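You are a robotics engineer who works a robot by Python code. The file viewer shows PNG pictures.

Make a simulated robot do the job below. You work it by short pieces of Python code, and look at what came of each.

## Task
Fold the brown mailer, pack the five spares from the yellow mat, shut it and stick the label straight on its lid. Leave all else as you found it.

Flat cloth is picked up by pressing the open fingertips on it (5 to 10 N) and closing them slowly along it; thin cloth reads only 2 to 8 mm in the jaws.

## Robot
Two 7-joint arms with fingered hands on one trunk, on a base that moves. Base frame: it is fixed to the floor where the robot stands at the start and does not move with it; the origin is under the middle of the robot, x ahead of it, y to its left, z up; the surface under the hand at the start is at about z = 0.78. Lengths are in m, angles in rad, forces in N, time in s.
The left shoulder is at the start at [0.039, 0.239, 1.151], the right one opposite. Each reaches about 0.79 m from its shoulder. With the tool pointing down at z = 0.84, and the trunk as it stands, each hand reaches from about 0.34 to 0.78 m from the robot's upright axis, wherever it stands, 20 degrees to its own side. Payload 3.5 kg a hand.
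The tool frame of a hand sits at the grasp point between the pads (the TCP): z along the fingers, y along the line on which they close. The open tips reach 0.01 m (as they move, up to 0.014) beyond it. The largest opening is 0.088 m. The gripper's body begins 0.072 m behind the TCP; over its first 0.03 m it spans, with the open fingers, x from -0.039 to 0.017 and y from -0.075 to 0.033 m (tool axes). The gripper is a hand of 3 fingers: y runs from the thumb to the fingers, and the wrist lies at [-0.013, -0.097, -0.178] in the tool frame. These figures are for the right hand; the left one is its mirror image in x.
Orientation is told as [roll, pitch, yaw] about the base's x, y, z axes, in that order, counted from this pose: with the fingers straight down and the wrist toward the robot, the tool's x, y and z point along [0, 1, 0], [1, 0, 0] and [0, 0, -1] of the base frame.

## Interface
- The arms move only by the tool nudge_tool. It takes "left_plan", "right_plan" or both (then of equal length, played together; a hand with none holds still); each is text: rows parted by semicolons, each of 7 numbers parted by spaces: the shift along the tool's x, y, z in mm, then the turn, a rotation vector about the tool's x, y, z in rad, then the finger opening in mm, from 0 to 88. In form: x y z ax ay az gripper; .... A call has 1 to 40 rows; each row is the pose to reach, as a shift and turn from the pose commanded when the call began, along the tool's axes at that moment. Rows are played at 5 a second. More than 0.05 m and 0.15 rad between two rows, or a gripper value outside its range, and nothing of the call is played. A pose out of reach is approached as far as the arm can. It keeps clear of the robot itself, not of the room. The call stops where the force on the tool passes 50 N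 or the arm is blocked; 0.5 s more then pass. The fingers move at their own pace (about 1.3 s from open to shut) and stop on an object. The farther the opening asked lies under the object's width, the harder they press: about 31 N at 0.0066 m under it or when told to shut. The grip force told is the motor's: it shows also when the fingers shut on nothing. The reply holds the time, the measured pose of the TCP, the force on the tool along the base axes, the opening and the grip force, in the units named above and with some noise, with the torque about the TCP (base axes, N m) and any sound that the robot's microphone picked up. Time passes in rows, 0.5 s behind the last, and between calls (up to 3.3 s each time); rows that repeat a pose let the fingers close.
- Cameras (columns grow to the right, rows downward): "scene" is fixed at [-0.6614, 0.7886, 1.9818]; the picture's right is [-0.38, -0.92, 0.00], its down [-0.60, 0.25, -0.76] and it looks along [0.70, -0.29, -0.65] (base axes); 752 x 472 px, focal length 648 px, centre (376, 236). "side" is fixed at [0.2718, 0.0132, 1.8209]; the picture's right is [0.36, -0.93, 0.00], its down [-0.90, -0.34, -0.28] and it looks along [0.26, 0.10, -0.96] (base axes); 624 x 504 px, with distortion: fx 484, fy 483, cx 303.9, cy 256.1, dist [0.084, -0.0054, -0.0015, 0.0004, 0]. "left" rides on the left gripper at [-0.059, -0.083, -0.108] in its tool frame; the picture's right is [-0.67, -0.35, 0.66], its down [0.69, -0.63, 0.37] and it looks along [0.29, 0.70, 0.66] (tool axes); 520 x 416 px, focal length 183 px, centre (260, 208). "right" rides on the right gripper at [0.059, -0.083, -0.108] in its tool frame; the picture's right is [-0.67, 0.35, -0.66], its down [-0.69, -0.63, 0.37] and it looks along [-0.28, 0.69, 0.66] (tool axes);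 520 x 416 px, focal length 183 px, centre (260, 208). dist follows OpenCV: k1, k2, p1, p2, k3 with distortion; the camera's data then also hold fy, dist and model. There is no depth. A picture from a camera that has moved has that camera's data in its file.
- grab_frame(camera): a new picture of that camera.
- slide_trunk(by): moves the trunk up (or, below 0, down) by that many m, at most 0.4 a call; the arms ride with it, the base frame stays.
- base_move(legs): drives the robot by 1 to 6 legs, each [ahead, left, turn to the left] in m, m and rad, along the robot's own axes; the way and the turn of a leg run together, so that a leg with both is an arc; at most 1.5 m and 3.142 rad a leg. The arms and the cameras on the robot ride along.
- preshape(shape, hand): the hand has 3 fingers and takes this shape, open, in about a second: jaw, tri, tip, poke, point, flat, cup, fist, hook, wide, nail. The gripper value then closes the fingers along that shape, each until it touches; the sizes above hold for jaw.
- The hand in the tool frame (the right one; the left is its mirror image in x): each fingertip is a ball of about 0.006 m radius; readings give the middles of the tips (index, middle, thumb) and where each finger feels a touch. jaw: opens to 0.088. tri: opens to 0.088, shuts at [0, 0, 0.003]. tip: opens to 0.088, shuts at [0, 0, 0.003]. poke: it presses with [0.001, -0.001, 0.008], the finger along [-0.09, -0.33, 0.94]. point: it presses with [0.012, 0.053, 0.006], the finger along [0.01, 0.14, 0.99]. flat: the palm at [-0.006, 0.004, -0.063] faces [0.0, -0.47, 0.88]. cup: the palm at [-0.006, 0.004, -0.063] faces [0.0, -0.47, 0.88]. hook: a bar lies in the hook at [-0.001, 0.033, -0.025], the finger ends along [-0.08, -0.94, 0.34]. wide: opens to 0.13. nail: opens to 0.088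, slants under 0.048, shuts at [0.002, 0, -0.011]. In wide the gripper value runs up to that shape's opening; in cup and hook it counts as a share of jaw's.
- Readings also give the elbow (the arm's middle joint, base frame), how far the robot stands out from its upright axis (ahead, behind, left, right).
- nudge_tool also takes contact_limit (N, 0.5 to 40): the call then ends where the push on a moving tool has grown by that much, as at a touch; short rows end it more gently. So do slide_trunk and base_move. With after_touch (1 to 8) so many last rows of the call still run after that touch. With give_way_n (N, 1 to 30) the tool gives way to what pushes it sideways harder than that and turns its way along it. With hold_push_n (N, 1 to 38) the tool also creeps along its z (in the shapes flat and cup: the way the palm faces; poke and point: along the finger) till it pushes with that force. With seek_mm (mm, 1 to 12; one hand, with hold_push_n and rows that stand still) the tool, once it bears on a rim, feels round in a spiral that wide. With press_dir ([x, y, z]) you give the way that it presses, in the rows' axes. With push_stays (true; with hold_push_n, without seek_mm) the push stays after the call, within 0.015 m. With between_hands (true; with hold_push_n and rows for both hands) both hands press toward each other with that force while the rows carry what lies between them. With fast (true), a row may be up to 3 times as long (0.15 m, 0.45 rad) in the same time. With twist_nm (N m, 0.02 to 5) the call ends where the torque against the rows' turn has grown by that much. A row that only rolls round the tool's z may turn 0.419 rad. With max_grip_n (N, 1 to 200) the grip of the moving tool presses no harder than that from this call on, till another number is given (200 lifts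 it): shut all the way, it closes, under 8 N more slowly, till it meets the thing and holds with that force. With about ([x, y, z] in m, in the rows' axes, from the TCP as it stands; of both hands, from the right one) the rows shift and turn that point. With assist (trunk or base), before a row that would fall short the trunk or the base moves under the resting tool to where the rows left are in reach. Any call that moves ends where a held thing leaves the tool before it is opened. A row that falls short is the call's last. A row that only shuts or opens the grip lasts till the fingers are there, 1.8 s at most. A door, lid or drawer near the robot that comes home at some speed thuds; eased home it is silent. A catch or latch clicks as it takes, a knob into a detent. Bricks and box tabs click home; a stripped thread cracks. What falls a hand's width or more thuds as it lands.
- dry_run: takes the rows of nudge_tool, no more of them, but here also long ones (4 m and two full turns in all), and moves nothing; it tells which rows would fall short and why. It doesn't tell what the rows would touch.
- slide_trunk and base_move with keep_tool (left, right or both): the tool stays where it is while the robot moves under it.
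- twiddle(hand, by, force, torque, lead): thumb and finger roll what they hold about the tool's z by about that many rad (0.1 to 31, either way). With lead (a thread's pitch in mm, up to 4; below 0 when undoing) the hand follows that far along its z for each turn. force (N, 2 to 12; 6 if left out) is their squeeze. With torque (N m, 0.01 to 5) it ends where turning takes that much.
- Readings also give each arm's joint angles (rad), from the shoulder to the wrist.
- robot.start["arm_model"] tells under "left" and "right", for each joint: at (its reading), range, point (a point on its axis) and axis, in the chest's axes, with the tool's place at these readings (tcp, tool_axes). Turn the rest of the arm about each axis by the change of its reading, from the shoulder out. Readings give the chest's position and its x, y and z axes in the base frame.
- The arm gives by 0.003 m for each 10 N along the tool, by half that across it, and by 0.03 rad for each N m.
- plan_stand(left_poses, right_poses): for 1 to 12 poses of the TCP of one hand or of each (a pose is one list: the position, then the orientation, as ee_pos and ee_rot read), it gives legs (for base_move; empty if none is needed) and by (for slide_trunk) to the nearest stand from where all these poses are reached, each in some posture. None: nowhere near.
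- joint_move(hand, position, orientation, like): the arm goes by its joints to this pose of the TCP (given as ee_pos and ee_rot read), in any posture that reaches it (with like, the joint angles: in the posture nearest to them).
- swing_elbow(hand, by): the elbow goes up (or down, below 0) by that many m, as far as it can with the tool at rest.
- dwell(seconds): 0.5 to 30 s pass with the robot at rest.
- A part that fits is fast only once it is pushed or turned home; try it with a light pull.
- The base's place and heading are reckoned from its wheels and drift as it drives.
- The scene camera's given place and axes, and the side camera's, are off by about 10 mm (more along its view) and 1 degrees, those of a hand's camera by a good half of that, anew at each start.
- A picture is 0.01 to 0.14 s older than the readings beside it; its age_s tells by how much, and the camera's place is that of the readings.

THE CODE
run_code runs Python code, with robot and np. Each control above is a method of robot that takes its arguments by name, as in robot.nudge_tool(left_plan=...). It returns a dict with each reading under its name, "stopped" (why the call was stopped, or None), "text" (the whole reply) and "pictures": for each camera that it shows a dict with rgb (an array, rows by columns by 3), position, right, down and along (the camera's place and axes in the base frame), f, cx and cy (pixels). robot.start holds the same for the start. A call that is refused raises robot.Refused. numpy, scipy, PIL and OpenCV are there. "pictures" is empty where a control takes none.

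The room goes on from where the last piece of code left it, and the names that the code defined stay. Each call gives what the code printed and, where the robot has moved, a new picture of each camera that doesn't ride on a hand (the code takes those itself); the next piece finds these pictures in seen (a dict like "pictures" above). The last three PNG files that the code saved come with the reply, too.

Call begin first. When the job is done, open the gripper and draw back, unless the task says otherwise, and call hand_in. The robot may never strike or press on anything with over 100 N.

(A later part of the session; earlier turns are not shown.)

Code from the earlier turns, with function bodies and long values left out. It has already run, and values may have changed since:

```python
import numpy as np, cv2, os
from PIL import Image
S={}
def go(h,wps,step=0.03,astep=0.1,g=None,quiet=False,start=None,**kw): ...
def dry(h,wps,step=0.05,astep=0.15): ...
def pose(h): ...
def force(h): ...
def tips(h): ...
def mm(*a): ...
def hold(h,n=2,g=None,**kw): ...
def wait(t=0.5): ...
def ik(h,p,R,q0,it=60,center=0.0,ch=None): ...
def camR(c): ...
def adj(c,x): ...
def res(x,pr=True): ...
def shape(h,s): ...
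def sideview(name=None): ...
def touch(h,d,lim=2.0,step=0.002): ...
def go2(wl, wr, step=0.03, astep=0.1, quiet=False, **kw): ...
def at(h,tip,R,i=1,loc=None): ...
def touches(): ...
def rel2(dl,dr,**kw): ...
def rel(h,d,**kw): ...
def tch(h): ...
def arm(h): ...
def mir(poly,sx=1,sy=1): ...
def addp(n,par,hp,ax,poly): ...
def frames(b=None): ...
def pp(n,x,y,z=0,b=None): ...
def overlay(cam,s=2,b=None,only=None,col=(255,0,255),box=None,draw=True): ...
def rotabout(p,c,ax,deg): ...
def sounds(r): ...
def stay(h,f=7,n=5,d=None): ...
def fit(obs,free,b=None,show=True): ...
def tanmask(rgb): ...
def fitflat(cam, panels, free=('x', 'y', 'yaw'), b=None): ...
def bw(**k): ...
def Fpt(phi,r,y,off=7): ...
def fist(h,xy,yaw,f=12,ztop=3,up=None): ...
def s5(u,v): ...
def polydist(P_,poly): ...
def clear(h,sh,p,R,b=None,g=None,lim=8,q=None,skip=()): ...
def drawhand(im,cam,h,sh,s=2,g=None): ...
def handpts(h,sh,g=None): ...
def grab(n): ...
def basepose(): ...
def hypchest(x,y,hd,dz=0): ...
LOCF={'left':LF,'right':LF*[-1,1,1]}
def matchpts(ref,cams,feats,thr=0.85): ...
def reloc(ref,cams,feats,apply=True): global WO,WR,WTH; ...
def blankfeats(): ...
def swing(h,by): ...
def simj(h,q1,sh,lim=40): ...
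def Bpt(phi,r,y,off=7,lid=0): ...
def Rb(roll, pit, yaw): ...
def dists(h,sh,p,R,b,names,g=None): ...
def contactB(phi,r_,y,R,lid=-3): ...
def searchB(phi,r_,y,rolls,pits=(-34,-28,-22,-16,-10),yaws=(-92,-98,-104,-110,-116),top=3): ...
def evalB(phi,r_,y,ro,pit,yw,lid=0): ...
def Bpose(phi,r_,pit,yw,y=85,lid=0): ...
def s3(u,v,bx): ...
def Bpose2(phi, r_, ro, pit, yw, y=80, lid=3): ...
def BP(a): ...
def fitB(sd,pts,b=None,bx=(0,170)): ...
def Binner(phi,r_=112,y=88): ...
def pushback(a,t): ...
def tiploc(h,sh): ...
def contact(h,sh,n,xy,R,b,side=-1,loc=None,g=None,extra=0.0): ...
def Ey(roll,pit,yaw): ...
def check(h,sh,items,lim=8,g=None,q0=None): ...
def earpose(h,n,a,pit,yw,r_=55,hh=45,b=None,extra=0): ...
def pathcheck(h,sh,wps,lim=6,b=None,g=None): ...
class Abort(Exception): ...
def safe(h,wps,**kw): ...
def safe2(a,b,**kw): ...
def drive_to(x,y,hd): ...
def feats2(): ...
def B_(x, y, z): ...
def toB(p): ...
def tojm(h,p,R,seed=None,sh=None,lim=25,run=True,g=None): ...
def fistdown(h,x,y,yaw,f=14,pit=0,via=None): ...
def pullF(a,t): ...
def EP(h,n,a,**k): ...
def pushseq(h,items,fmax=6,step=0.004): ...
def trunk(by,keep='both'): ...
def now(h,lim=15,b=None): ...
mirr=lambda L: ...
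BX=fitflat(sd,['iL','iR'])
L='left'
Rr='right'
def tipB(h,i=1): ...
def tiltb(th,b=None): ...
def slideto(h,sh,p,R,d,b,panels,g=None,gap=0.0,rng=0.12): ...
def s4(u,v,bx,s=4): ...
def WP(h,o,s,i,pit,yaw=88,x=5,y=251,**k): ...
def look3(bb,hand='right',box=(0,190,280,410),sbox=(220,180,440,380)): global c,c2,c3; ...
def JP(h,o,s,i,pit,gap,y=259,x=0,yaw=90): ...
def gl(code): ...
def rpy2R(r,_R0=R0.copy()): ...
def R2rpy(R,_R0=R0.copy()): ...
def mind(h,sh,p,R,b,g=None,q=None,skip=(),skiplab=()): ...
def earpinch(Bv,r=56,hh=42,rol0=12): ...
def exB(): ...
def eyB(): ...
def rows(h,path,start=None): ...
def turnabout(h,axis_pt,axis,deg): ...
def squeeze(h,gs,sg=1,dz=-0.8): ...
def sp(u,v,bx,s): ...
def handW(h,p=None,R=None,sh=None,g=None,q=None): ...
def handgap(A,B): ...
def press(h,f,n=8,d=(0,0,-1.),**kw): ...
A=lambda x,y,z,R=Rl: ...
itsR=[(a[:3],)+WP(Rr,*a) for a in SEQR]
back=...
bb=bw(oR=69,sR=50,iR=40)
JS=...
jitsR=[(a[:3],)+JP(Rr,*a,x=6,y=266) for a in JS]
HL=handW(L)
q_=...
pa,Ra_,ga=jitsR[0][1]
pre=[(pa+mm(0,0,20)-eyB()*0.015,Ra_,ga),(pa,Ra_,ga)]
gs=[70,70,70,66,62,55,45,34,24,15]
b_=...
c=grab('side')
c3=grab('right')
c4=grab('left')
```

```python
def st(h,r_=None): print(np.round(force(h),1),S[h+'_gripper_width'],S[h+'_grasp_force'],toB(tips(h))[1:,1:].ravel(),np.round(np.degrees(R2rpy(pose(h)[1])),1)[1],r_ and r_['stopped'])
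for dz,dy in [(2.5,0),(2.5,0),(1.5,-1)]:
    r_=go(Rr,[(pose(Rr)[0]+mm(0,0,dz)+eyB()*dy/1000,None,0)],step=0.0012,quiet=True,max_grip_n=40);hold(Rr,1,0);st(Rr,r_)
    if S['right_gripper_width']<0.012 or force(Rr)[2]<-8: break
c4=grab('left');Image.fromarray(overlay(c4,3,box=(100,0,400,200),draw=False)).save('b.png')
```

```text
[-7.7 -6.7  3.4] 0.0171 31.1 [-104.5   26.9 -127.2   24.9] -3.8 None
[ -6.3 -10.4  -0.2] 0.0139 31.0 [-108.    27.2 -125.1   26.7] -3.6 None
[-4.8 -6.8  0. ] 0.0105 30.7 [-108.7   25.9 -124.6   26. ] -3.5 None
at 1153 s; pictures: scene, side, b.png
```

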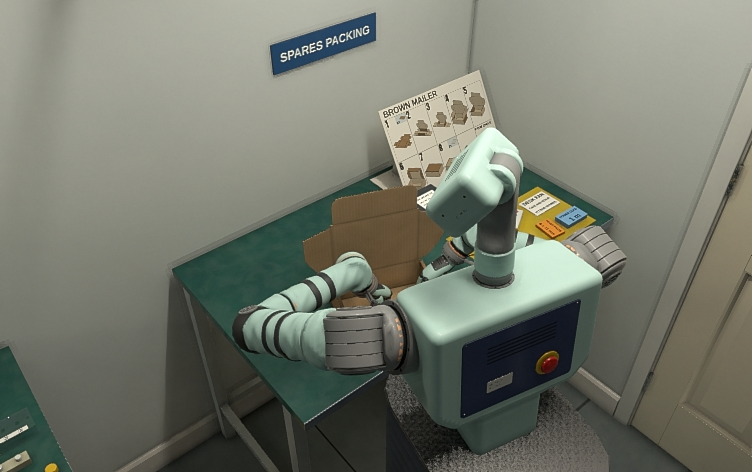

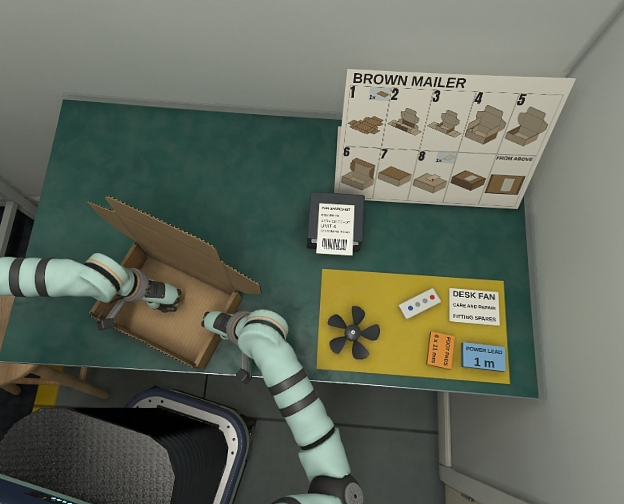

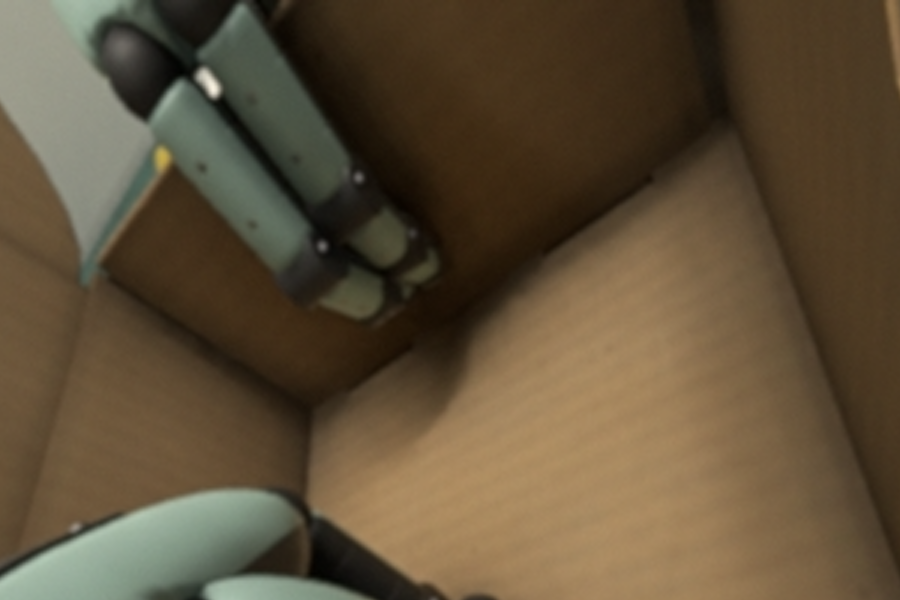

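```python
r_=go(Rr,[(pose(Rr)[0]-eyB()*0.0015,None,0)],step=0.001,quiet=True);st(Rr,r_)
for k in range(3):
    p_,R_=turnabout(Rr,tips(Rr)[2],-exB(),3);r_=go(Rr,[(p_+mm(0,0,-0.7),R_,0)],astep=0.02,quiet=True);st(Rr,r_)
    if 'click' in r_['text'] or np.linalg.norm(force(Rr))>20: break
c4=grab('left');Image.fromarray(overlay(c4,3,box=(100,0,400,200),draw=False)).save('b.png')
c3=grab('right');Image.fromarray(overlay(c3,5,box=(130,40,330,200),draw=False)).save('c.png')
```

```text
[-3.9 -4.3 -0.3] 0.0107 31.1 [-107.5   26.8 -124.9   26.1] -3.6 None
[-3.5 -5.8  0.8] 0.0106 31.1 [-108.8   26.4 -124.7   26.3] -0.8 None
   >> heard: click, click
[-2.4 -5.1  1.7] 0.0103 30.6 [-108.7   25.7 -124.5   26.4] 2.2 None
at 1155 s; pictures: scene, side, b.png, c.png
```

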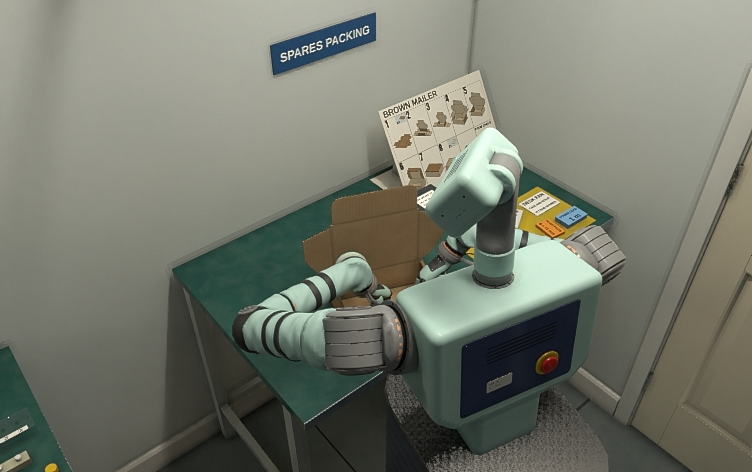

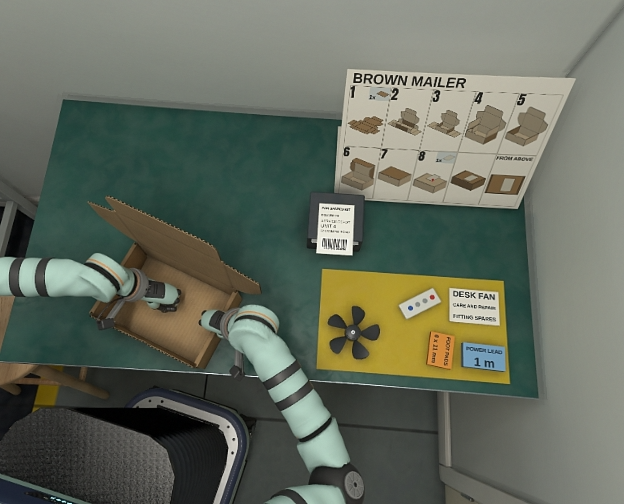

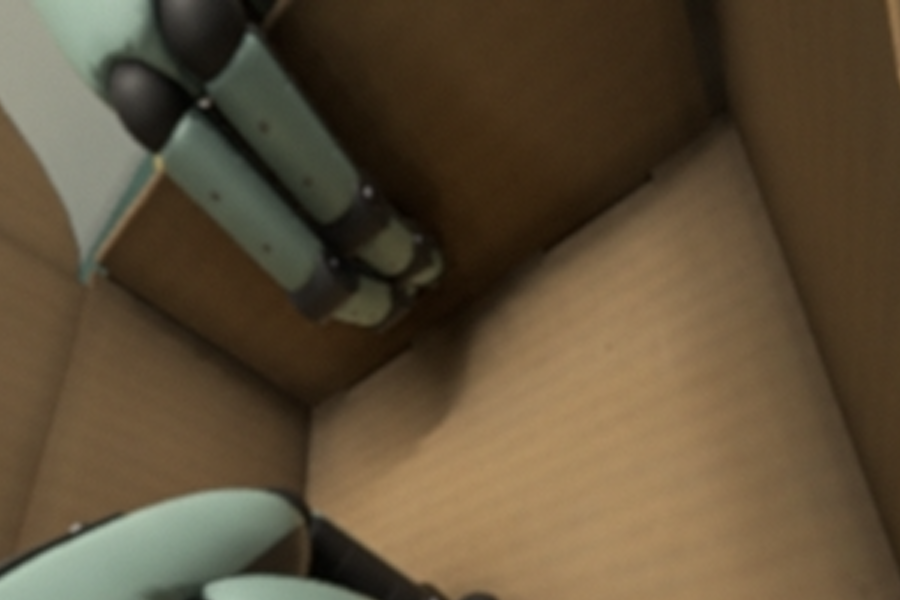

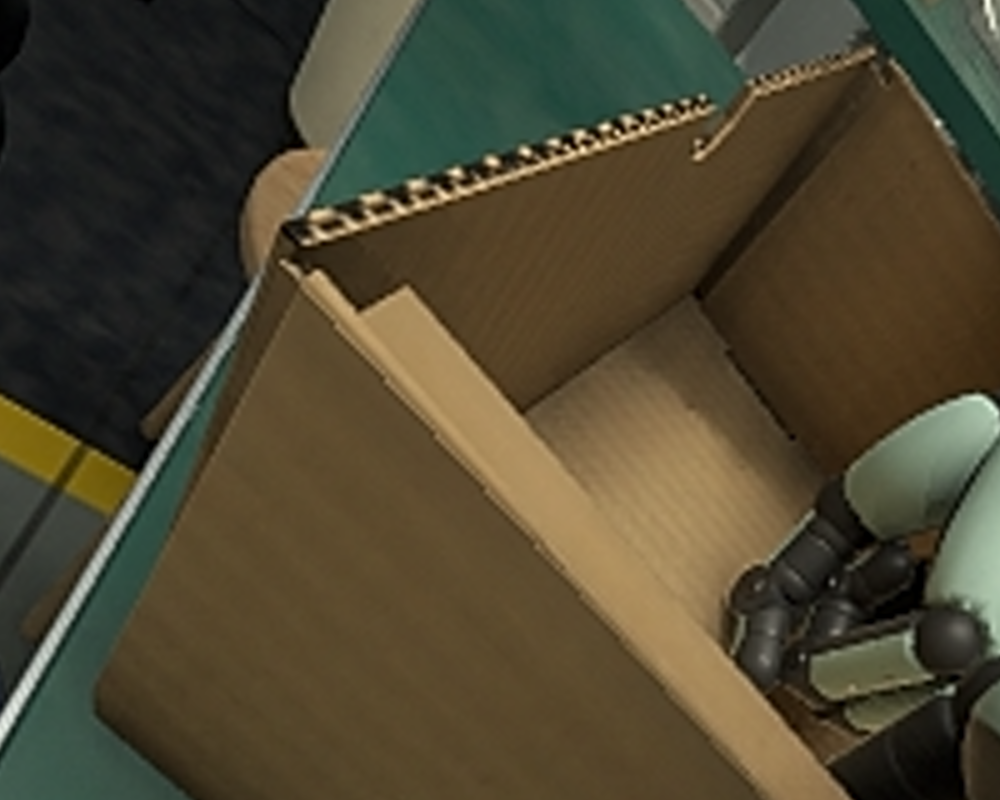

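```python
wait(3)
p_,R_=turnabout(Rr,tips(Rr)[2],-exB(),-3);hold(Rr,3,28);wait(0.8);print(tch(Rr),np.round(force(Rr),1))
safe(Rr,[(pose(Rr)[0]+mm(0,0,85),R_,28)],step=0.01)
BX.update(oR=90,sR=90,iR=90,F=86.5,B=88.5,lid=-3.5)
look3(BX,hand='right',box=(40,170,340,420))
def slidefrom(h,sh,n,xy,R,b,g=None,loc=np.zeros(3),side=-1,gap=0.0):
    Rn,t=frames(b)[n];nv=side*Rn[:,2];p0=pp(n,xy[0],xy[1],0,b)+nv*0.05-R@loc
    return slideto(h,sh,p0,R,-nv,b,[n],g=g,gap=gap,rng=0.08)
def WG(h,a,pit,yaw,lid,r=54,hh=74,gap=0.0):
    sd='L' if h=='left' else 'R';sg=1 if h=='left' else -1
    b=bw(**{'w'+sd:a,'lid':lid});return slidefrom(h,'jaw','w'+sd,(160.5+hh,sg*(110+r)),Ey(0,pit,-sg*yaw),b,g=0,loc=mm(0,3,2),gap=gap),b
WS=[(0,-45,105,-3.5,52,74,0.012),(0,-45,105,-3.5,52),(20,-45,105,3,54),(45,-45,102,4,54),(70,-45,98,2,54),(95,-45,92,0,54),(122,-45,86,-1,54)]
wits=[(a[0],)+WG(Rr,*a) for a in WS];HL=handW(L)
check(Rr,'jaw',wits,lim=10,g=0);print([(toB(w_[0]).tolist(),handgap(handW(Rr,*w_,g=0),HL)[0]) for t_,w_,b_ in wits])
```

```text
>> heard: click, click, click, click
None [-0.6  0.6  0. ]
right p [ -70.4 -115.8  111. ] rpy [ 0.  -0.5 67.5] F [-0.2 -0.  -0.4] w 0.0274 gf 0.1
0 [ 0.73  0.47  0.05  1.12  2.62 -2.16 -0.65] 0.0 
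0 [ 0.68  0.49  0.04  1.2   2.63 -2.12 -0.64] 0.0 index0~wR:0 index1~wR:0 index2~wR:1
20 [ 0.57  0.52  0.01  1.38  2.63 -2.03 -0.63] 0.0 index2~wR:0 index1~wR:1 index0~wR:4 thumb2~wR:8
45 [ 0.47  0.51  0.02  1.55  2.55 -1.9  -0.63] 0.0 index2~wR:0 index1~wR:3 index0~wR:8 middle1~wR:8 middle2~wR:8 thumb2~wR:10
70 [ 0.39  0.48  0.02  1.69  2.42 -1.76 -0.63] 0.0 index2~wR:0 index1~wR:3 middle1~wR:3 middle2~wR:3 middle0~wR:8 thumb2~wR:9 index0~wR:10
95 [ 0.34  0.43  0.    1.81  2.25 -1.59 -0.62] 0.0 middle1~wR:0 middle2~wR:0 index2~wR:1 index1~wR:5 middle0~wR:5 thumb2~wR:9
122 [ 0.31  0.41 -0.04  1.89  2.07 -1.42 -0.61] 0.0 middle1~wR:0 middle2~wR:0 middle0~wR:5 index2~wR:6
[([118.8, -165.4, 151.0], 185), ([106.9, -165.4, 152.1], 180), ([75.8, -168.4, 153.6], 173), ([51.4, -160.1, 152.4], 160), ([36.3, -141.8, 153.4], 143), ([30.9, -119.3, 155.2], 126), ([33.7, -96.4, 156.0], 110)]
at 1163 s; pictures: scene, side, a.png, b.png, c.png
```

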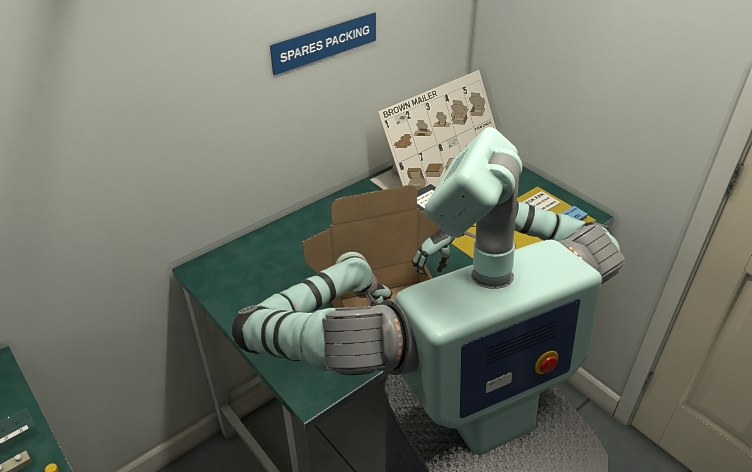

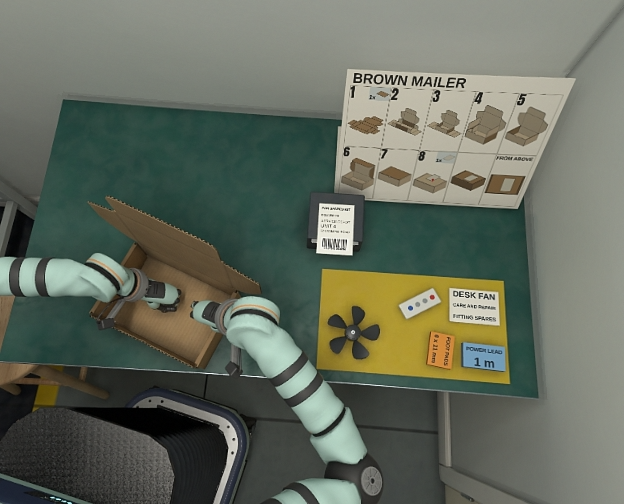

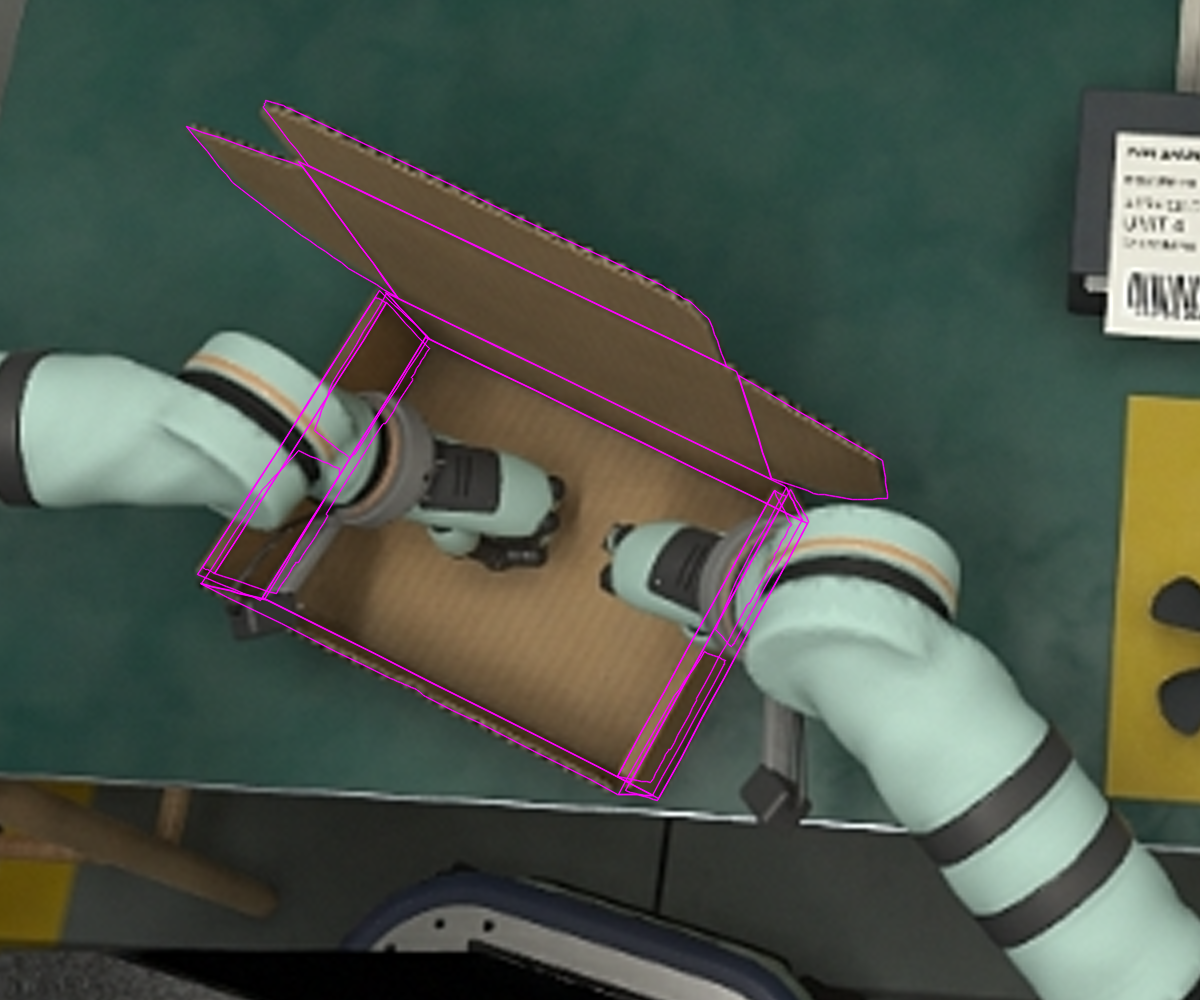

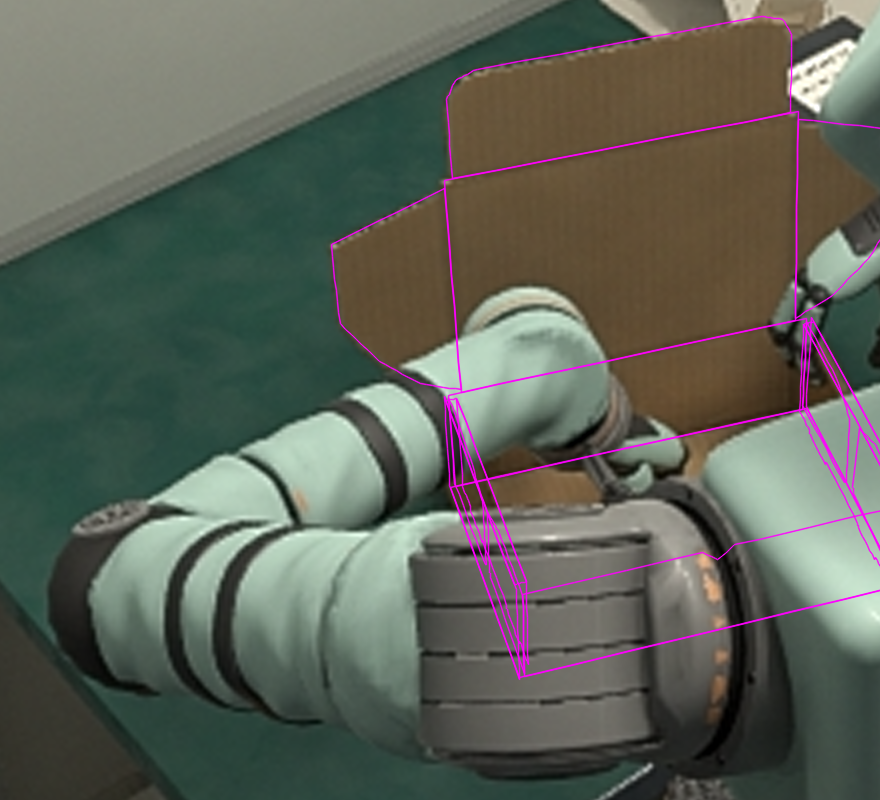

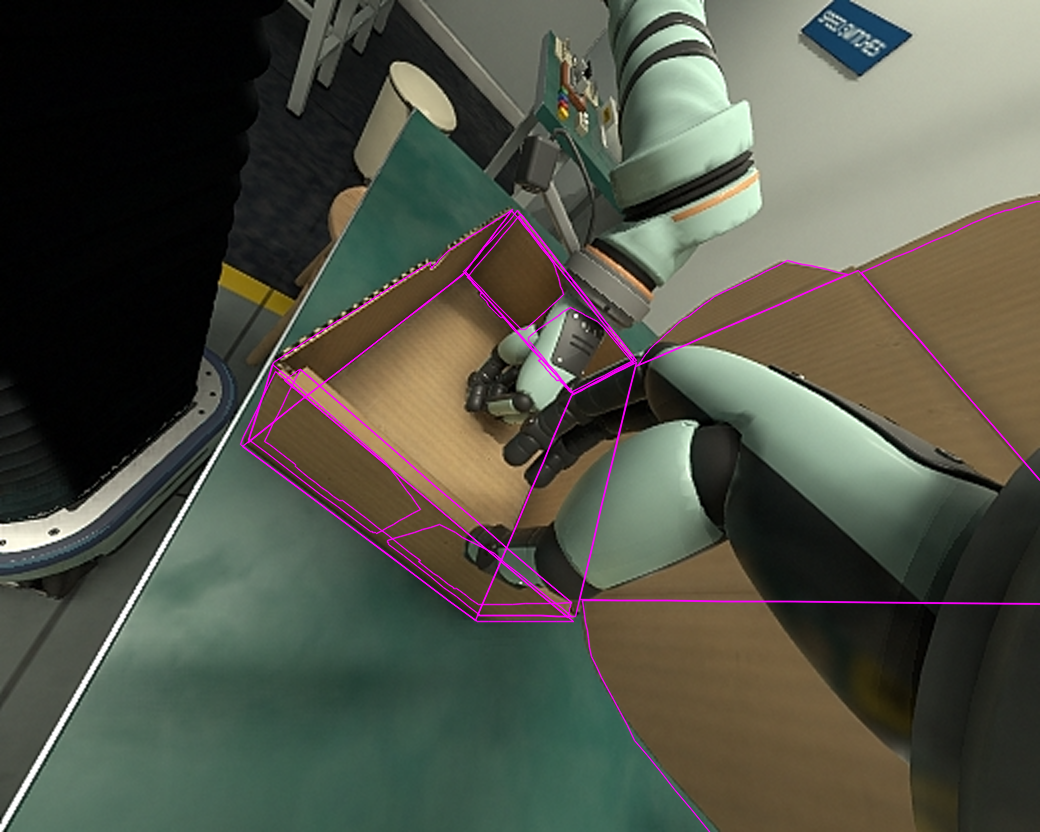

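```python
hold(Rr,4,0,max_grip_n=15)
Rp=Ey(0,-12,90);safe(Rr,[(B_(-5,-118,104),Rp,0)],step=0.01,astep=0.05,quiet=True);wait(0.5)
T_=toB(tips(Rr));print(T_)
i_=int(T_[:,2].argmin());rel(Rr,eyB()*(-115.3-T_[i_,1])/1000,step=0.002,quiet=True);wait(0.5)
r_=touch(Rr,mm(0,0,-18),2,0.001);print(toB(tips(Rr)),tch(Rr))
c3=grab('right');ims=[overlay(c3,5,box=(120,120,320,280),draw=False)]
for f_ in (12,22,30):
    r_=press(Rr,f_);print(f_,np.round(force(Rr),1),toB(tips(Rr))[i_],tch(Rr),r_['stopped'])
    if r_['stopped'] or toB(tips(Rr))[i_][2]<82: break
c3=grab('right');ims.append(overlay(c3,5,box=(120,120,320,280),draw=False));Image.fromarray(np.hstack(ims)).save('c.png')
c4=grab('left');Image.fromarray(overlay(c4,3,box=(100,0,400,200),draw=False)).save('b.png')
```

```text
[[ -11.8 -116.1  103.6]
 [   3.2 -114.5  102.6]
 [  -4.9 -114.6  104.8]]
[[ -12.  -118.4   88.9]
 [   2.4 -117.9   90.2]
 [  -5.1 -117.    90.1]] None
12 [-0.7  0.5 10.4] [   1.9 -116.    88.8] None None
22 [ 0.7  1.3 21.6] [   2.  -116.2   87.4] [None, [-0.0062, 0.001, 0.0048], None] None
30 [ 0.6  0.  29.5] [   1.9 -115.8   87.1] [None, [-0.0075, 0.0005, 0.0051], None] None
at 1178 s; pictures: scene, side, c.png, b.png
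```

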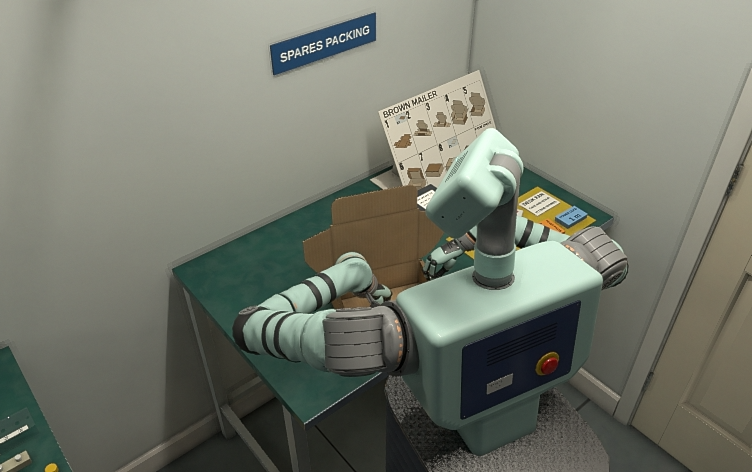

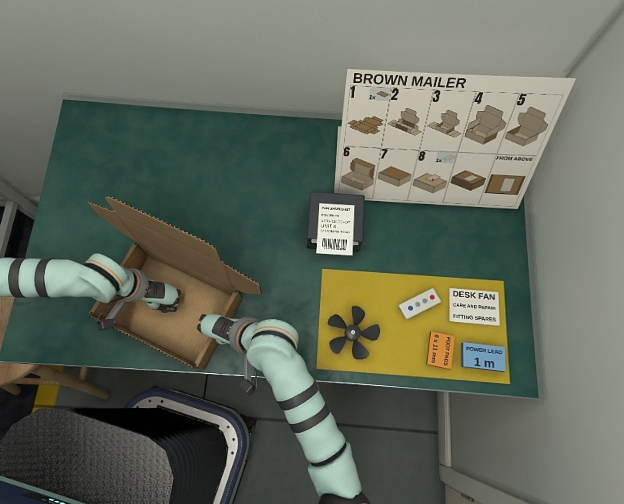

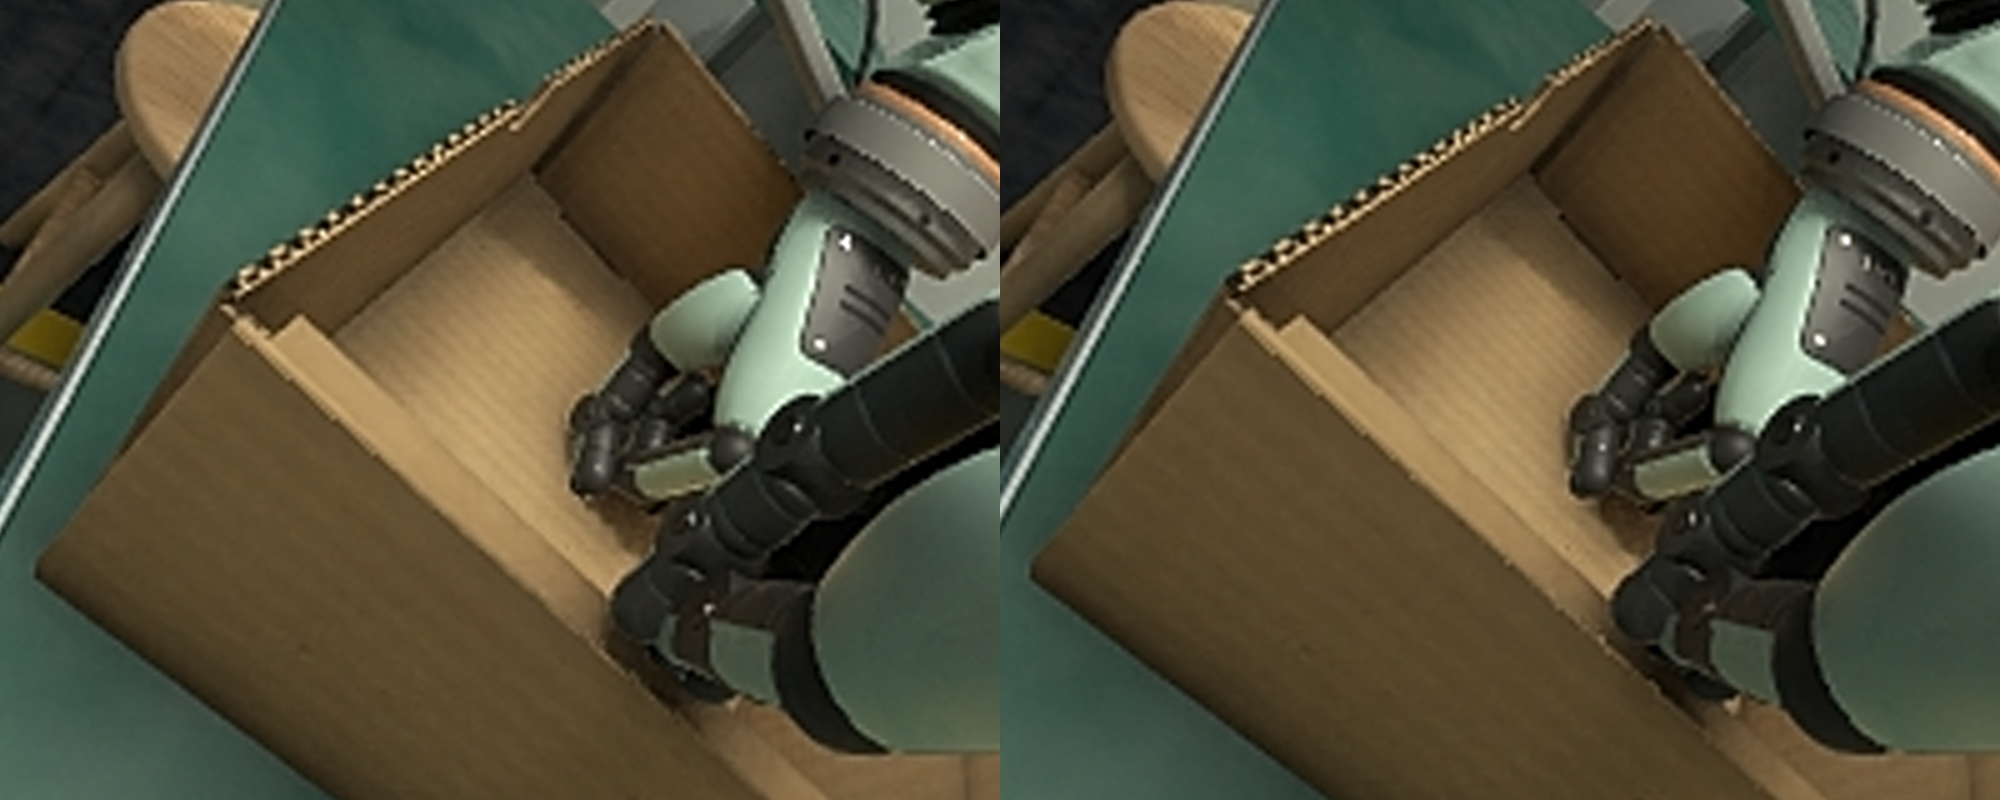

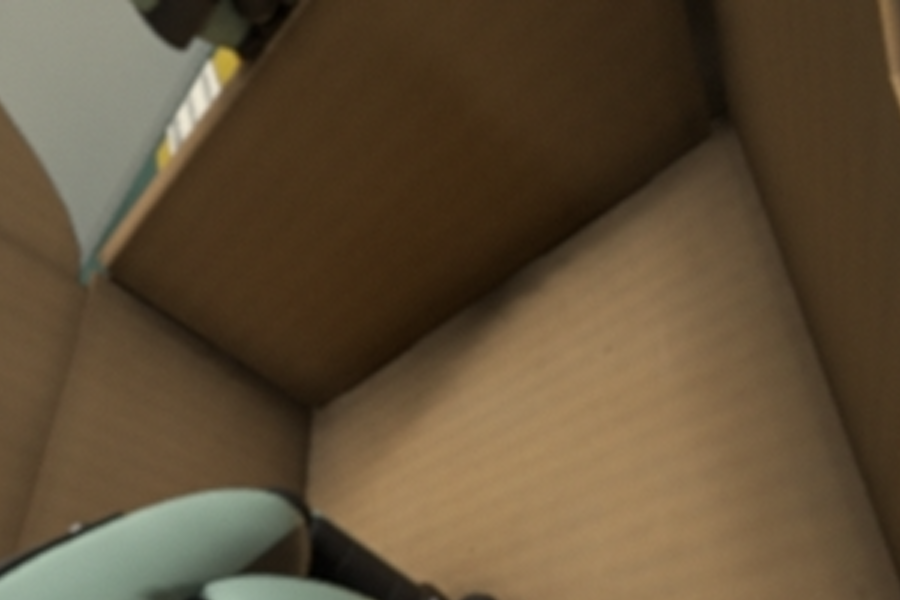

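```python
wait(8)
rel(Rr,mm(0,0,32),step=0.004)
c4=grab('left');Image.fromarray(overlay(c4,3,box=(100,0,400,200),draw=False)).save('b.png')
w0=wits[0][1]
route=[(B_(5,-170,125),Ey(0,-25,92)),(B_(40,-225,145),Ey(0,-45,100)),(B_(120,-215,151),w0[1]),w0]
print(pathcheck(Rr,'jaw',route,lim=8,g=0),dry(Rr,route)[:100])
q_=np.array(S['right_joint angles'])
for w_ in route:
    q_,e_,_=ik(Rr,*w_,q_,center=0.2);print(np.round(q_,2),round(e_,3),clear(Rr,'jaw',*w_,g=0,q=q_,lim=40))
```

```text
right p [ -85.  -114.7  106.8] rpy [  0.1 -12.2  67.6] F [ 0.8 -0.8  0.4] w 0.0 gf 15.4
0 every row is in reach
right fingertips at the last pose, as now bent (base frame): [[0.451, 0.163, 0
[ 0.31  0.81 -0.18  1.97  2.14 -1.42 -0.56] 0.0 
[ 0.37  0.62  0.09  1.55  2.68 -1.97 -0.66] 0.0 
[ 0.72  0.57  0.05  1.05  2.76 -2.26 -0.64] 0.0 index2~wR:31 index1~wR:34 middle1~wR:38 middle2~wR:38 index0~wR:39
[ 0.73  0.47  0.05  1.11  2.62 -2.16 -0.65] 0.0 index0~wR:12 index1~wR:12 index2~wR:13 palm~wR:23 thumb2~wR:23 middle0~wR:26 middle1~wR:26 middle2~wR:27 thumb1~wR:27 thumb0~wR:40
at 1188 s; pictures: scene, side, b.png
```

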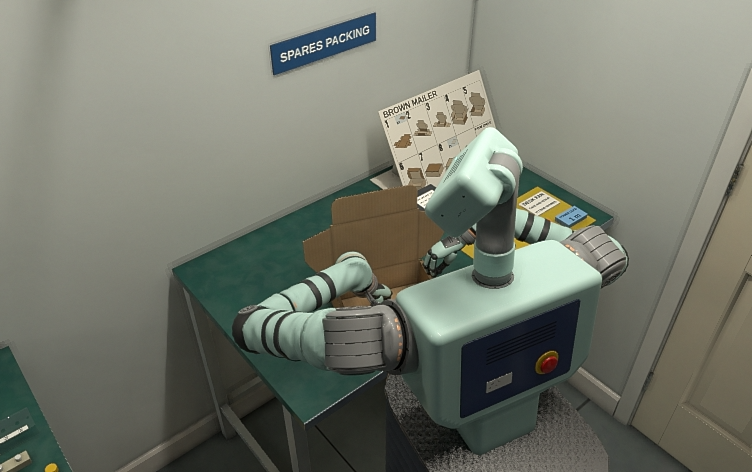

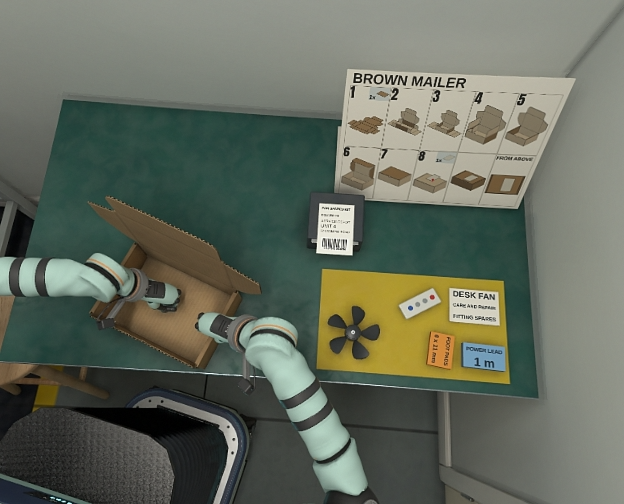

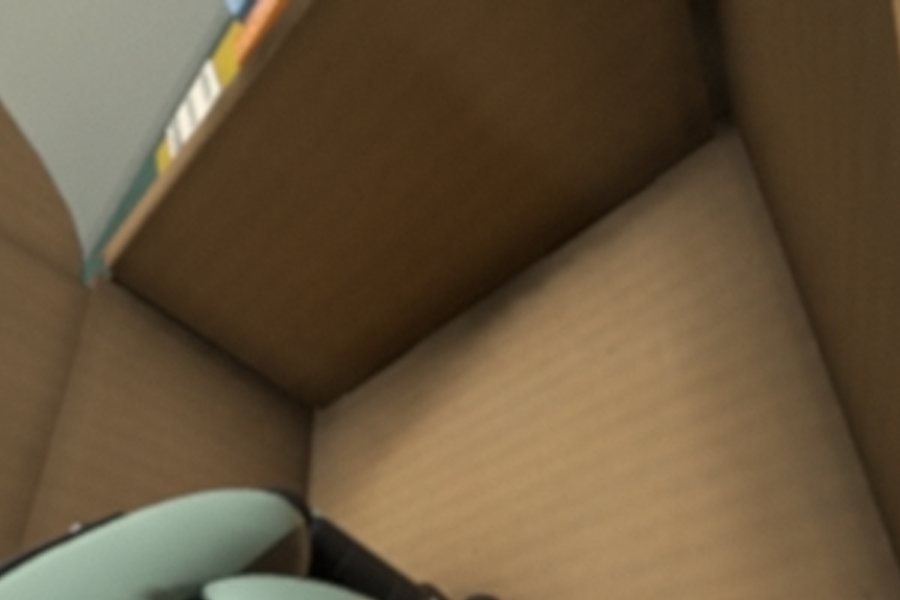

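```python
route[2]=(B_(116,-208,151),Ey(0,-45,101))
safe(Rr,route,step=0.02,astep=0.07);arm(Rr)
pushseq(Rr,[(t_,w_) for t_,w_,b_ in wits[1:4]],fmax=8,step=0.004)
look3(wits[3][2],hand='right',box=(40,170,340,420),sbox=(280,160,500,360))
```

```text
right p [  14.3 -204.   149.6] rpy [  0.  -45.1  82.8] F [ 0.1 -0.6  1.1] w 0.0 gf 14.3
right q [0.733, 0.63, -0.204, 1.134, 2.747, -1.929, -0.84] elbow [-282. -345.  199.] wrist [  -0. -400.  208.]
0 [ 0.3 -0.2 -0.3] [ 1.7  1.1 15.1] [[0.0159, 0.0203, -0.0285], None, None]
20 [ 1.9 -0.7 -0.7] [-0.2  1.5 15. ] None
45 [ 2.4 -1.7 -0.8] [ 0.   1.1 15. ] None
at 1197 s; pictures: scene, side, a.png, b.png, c.png
```

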